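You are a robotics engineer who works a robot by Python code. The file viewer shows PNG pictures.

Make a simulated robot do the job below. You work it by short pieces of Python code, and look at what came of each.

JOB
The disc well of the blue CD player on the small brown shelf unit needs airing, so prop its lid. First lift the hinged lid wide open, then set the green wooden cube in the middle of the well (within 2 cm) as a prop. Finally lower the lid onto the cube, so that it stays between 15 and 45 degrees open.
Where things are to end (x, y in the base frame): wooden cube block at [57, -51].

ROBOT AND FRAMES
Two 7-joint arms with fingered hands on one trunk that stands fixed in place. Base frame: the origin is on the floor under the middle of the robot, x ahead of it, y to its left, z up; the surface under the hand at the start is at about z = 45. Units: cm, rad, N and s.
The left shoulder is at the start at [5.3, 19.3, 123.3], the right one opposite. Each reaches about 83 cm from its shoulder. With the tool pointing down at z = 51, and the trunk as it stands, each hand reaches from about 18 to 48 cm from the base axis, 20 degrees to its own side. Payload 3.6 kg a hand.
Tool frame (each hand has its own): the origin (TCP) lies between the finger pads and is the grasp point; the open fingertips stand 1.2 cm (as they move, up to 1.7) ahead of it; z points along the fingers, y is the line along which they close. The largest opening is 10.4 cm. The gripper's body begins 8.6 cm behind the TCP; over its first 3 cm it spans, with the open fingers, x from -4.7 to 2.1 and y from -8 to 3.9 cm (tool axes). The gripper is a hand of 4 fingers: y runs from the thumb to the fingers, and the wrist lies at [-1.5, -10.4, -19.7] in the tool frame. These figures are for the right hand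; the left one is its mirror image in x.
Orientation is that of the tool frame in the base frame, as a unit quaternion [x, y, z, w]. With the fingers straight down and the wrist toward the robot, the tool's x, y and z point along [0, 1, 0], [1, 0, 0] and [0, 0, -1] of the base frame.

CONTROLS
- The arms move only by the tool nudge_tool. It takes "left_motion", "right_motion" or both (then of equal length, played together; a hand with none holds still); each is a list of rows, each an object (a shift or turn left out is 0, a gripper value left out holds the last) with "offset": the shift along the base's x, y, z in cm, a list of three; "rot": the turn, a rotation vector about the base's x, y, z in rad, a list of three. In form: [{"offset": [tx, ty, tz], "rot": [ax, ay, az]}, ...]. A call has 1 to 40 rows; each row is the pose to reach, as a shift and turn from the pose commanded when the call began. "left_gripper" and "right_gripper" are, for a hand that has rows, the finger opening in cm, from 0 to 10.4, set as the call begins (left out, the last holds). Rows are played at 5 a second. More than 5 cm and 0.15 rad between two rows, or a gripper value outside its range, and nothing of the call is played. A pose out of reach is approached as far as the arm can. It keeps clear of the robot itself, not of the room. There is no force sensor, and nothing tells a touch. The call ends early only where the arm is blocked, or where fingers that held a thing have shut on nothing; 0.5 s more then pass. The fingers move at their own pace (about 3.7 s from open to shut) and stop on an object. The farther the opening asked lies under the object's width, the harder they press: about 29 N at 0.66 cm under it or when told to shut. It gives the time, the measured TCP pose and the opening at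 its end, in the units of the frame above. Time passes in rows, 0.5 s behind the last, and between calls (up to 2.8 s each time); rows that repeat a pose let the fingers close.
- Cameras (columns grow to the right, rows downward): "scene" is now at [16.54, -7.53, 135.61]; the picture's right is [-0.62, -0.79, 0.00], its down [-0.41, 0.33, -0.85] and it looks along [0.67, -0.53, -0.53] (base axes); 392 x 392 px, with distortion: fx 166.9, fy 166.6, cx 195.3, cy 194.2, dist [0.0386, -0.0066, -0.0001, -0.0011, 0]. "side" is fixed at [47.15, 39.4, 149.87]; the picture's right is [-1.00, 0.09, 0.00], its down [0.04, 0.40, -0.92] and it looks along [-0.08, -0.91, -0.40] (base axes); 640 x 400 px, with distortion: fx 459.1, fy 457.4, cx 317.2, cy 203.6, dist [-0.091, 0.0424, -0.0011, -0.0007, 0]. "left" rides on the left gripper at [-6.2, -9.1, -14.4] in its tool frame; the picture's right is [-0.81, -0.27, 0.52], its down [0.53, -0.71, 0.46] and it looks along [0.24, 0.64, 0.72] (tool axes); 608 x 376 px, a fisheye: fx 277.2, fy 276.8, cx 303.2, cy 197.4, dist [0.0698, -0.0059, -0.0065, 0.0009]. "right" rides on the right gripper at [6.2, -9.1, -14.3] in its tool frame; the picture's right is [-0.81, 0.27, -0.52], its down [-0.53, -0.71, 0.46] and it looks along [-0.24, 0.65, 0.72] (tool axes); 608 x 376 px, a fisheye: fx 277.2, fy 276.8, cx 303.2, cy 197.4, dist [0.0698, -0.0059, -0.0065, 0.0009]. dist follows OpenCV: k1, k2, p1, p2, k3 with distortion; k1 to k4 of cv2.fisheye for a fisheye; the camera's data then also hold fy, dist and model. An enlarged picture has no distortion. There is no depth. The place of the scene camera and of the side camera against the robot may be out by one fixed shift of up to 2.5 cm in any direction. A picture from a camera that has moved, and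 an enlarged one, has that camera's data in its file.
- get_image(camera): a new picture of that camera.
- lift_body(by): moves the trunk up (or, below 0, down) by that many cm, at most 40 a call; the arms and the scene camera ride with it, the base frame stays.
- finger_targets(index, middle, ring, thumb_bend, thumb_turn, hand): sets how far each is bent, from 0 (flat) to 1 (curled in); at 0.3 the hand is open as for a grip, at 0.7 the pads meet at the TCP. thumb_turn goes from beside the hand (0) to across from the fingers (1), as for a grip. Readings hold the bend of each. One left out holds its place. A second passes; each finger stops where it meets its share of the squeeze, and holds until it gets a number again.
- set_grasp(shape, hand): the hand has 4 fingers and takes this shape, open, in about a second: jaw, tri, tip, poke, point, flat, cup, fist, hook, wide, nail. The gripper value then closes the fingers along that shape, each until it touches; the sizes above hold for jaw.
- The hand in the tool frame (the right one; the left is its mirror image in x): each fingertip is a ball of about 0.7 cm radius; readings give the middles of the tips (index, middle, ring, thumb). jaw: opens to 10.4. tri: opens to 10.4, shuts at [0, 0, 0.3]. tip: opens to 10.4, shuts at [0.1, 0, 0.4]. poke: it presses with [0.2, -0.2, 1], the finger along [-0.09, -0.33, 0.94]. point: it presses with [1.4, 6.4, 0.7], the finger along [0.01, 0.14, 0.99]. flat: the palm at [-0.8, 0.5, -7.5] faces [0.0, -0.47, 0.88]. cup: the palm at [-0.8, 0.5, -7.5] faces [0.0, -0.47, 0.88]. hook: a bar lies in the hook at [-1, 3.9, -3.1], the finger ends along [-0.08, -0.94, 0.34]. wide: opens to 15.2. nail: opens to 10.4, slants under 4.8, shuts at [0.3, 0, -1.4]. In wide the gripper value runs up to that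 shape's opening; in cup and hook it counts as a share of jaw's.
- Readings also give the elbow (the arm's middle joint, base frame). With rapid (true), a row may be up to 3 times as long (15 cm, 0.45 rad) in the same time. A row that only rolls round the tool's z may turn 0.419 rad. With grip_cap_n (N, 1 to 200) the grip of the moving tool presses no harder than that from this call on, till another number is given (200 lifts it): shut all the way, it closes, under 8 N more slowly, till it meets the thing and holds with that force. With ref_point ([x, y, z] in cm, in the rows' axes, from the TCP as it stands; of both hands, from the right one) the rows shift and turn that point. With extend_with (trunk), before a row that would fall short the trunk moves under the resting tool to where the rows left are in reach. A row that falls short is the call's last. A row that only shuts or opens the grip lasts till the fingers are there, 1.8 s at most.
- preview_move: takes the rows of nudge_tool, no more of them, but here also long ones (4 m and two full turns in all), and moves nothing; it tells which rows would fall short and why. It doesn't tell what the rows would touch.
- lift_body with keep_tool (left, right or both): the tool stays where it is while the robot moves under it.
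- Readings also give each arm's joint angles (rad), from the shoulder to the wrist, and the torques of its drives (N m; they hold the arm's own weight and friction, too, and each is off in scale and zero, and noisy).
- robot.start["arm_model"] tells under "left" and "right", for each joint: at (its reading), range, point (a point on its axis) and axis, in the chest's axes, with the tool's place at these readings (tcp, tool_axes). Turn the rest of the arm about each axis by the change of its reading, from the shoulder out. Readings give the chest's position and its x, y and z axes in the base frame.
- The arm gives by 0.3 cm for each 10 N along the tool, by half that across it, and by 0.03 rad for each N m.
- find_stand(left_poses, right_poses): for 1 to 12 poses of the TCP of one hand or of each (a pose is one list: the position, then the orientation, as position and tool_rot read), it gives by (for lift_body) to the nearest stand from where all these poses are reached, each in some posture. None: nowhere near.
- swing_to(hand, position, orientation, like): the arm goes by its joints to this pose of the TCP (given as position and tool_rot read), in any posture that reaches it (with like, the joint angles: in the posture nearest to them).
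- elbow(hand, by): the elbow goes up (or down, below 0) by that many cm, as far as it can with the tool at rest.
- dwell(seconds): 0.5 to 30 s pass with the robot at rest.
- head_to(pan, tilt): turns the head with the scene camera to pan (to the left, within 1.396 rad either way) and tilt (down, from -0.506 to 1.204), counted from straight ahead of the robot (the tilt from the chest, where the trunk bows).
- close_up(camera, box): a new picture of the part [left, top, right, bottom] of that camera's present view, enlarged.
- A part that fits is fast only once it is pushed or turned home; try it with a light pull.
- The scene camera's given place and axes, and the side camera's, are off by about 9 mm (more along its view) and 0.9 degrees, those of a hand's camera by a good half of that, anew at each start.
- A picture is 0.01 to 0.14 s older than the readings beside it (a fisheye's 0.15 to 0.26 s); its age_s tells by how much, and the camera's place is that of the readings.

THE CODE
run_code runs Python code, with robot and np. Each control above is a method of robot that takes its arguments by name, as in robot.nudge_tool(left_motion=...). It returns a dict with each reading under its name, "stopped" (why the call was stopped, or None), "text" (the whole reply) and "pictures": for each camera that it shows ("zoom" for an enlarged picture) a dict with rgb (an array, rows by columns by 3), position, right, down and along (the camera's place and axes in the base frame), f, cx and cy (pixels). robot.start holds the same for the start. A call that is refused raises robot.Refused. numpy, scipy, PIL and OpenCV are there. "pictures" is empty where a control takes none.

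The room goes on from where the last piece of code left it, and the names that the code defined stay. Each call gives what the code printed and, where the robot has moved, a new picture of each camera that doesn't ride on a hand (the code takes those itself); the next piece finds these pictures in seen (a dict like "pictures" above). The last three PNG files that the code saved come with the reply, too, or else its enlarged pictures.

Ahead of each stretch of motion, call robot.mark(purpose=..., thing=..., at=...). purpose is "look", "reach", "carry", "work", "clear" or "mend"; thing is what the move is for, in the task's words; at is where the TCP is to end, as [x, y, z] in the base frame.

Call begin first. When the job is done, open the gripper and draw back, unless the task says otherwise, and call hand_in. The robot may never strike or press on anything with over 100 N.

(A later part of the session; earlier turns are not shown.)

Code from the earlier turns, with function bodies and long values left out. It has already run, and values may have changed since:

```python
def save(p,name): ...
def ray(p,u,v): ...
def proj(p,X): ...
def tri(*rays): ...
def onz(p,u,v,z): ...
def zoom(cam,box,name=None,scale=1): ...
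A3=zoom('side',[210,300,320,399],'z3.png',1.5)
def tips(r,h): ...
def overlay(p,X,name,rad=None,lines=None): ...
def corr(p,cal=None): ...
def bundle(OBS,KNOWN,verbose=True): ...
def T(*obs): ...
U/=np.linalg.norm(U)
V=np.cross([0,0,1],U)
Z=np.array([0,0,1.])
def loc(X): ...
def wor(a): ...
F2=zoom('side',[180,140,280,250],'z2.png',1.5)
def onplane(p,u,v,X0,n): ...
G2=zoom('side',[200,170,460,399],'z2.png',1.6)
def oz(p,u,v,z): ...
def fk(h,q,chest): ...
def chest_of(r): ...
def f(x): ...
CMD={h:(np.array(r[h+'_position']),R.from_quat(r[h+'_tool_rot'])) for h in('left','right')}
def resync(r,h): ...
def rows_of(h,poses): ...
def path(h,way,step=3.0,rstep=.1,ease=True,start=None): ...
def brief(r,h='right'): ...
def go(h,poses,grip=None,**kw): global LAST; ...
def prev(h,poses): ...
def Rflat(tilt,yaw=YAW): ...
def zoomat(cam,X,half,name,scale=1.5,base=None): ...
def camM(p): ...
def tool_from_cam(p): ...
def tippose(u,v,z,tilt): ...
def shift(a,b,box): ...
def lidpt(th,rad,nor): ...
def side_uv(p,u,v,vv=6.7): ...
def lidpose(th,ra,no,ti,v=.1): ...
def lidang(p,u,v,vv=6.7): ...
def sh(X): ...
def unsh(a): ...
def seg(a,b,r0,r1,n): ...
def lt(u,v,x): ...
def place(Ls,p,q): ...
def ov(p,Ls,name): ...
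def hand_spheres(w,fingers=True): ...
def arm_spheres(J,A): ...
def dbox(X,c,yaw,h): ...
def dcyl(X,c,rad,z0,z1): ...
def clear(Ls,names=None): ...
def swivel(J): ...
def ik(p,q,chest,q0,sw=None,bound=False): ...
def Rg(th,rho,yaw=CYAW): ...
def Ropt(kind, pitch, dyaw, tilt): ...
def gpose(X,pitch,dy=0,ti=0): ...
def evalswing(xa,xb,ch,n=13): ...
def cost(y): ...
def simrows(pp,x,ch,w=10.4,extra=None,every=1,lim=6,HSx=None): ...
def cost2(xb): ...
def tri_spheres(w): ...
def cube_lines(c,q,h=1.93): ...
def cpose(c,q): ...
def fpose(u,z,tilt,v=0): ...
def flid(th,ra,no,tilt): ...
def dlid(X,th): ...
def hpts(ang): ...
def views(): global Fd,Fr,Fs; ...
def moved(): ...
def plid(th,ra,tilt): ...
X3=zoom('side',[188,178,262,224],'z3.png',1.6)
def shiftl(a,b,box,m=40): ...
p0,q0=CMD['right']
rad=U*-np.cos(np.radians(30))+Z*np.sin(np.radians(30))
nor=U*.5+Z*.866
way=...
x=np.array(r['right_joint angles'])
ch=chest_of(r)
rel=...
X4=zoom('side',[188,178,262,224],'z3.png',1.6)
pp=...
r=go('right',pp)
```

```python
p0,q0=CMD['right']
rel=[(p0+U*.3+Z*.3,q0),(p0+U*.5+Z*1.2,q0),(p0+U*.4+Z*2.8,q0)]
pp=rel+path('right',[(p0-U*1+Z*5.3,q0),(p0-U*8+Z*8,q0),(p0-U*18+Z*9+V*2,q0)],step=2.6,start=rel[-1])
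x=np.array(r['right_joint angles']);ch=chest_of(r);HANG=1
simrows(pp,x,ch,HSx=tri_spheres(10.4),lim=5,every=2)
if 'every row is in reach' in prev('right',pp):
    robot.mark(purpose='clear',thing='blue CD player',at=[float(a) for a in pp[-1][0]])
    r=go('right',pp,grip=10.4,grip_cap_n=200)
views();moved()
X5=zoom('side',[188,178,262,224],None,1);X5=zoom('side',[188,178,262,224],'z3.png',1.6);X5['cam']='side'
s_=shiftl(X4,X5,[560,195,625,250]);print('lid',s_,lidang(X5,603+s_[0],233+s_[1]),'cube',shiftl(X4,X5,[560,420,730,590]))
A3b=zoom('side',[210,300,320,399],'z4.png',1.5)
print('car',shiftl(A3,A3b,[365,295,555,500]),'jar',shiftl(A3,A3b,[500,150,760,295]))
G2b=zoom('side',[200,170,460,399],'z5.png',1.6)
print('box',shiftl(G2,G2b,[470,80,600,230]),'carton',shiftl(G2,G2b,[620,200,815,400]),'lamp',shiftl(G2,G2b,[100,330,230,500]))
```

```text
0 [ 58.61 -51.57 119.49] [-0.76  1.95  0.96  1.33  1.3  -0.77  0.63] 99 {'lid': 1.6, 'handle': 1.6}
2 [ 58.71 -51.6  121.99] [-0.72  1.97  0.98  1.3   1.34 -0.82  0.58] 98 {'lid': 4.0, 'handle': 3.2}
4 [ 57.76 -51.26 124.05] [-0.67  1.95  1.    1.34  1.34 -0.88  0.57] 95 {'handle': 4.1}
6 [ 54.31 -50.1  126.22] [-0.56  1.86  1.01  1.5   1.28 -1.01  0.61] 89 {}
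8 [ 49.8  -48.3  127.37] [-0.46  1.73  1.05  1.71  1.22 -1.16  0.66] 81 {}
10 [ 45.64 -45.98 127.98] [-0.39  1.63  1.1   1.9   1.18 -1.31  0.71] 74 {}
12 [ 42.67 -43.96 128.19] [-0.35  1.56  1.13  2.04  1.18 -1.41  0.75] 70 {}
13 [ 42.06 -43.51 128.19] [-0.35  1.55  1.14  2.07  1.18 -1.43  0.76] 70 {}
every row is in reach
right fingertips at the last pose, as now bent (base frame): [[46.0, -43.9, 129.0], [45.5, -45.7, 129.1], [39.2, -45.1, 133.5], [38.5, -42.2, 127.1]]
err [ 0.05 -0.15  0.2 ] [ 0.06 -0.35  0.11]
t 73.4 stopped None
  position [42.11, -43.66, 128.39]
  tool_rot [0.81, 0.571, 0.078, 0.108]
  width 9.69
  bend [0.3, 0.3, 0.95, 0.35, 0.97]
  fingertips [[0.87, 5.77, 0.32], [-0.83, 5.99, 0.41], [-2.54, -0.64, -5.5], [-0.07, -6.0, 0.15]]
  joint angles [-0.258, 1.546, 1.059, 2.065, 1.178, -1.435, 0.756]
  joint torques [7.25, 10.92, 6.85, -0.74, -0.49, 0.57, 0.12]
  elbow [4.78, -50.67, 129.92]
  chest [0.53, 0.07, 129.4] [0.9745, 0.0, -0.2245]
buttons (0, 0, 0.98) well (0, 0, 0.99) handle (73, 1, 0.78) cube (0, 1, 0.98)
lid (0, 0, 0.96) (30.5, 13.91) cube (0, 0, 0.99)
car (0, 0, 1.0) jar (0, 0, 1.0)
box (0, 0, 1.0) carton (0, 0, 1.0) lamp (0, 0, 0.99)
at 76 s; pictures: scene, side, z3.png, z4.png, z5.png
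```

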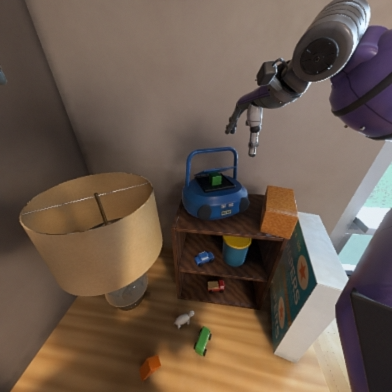

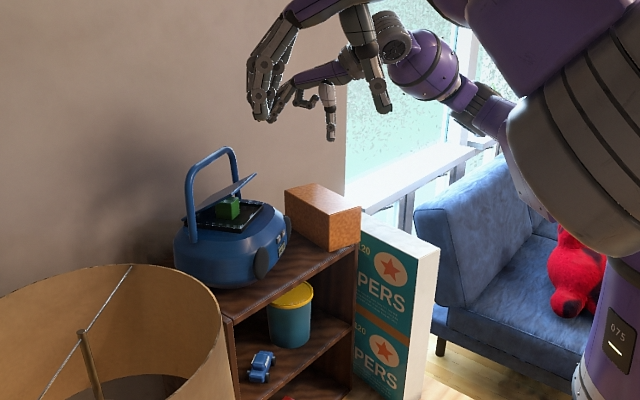

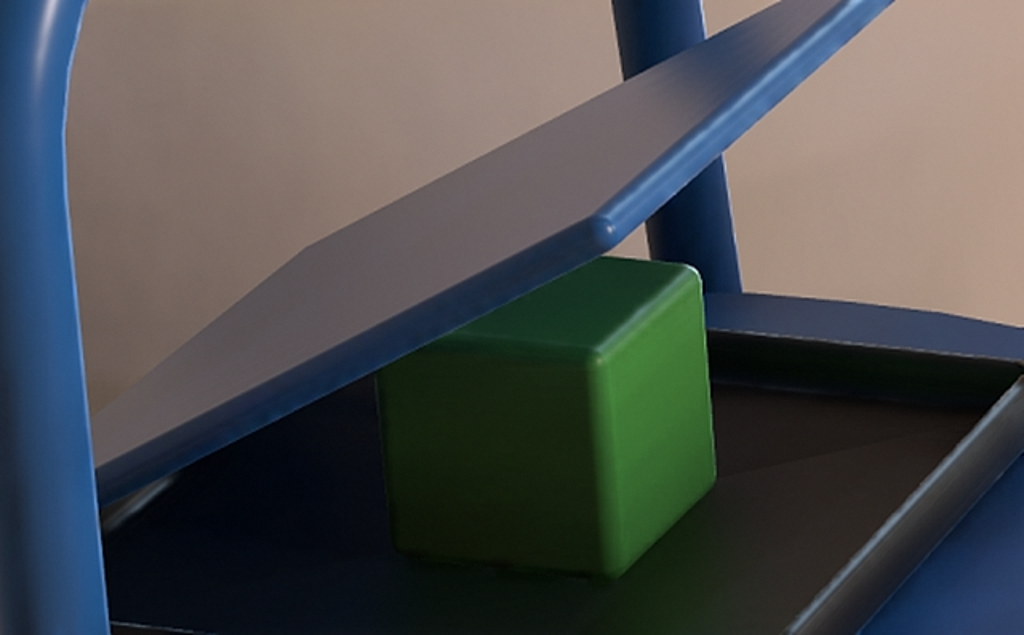

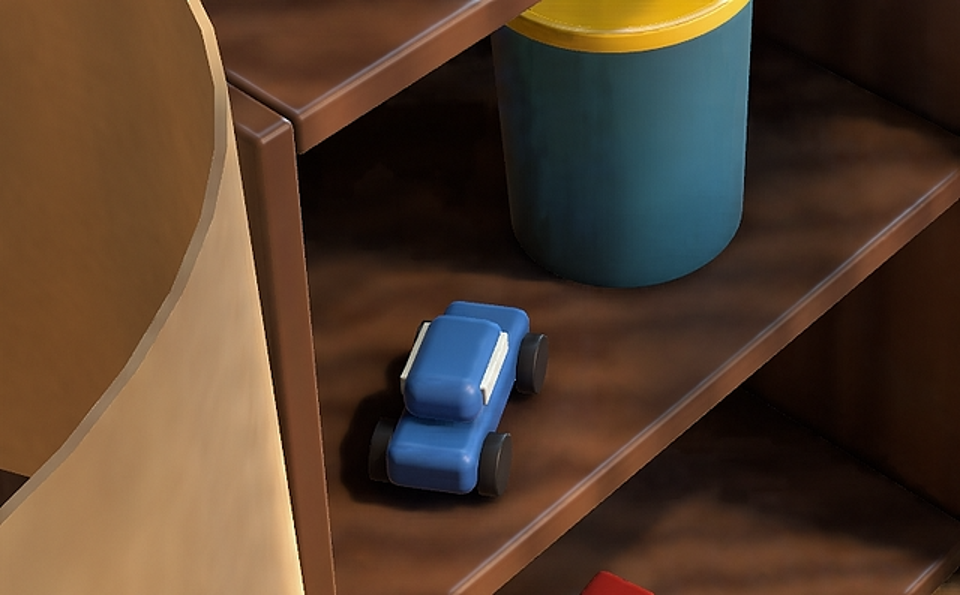

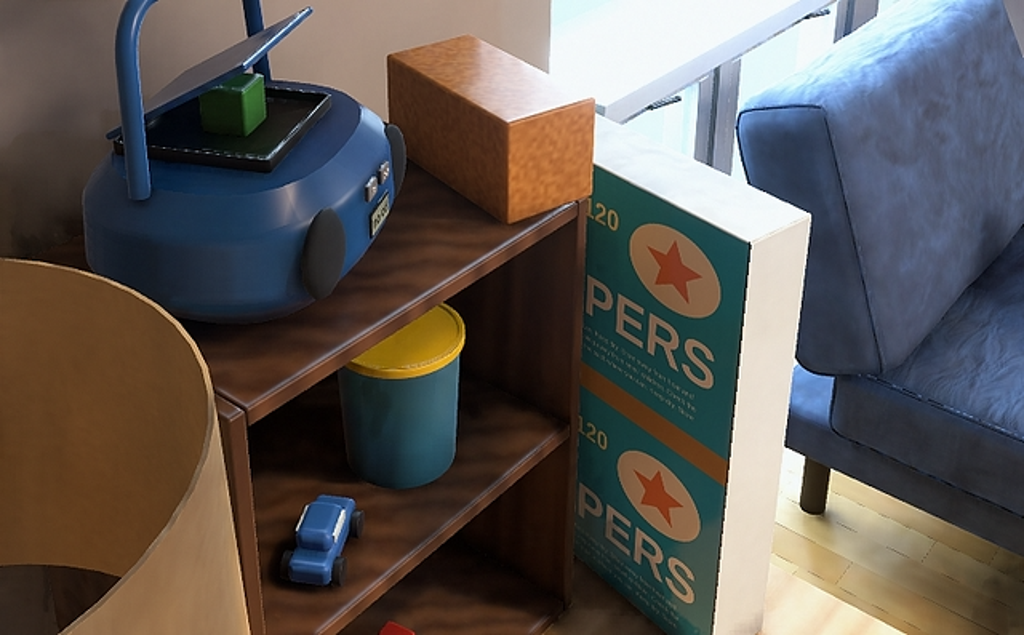

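Request:
hand_in()

```text
Handed in.
```

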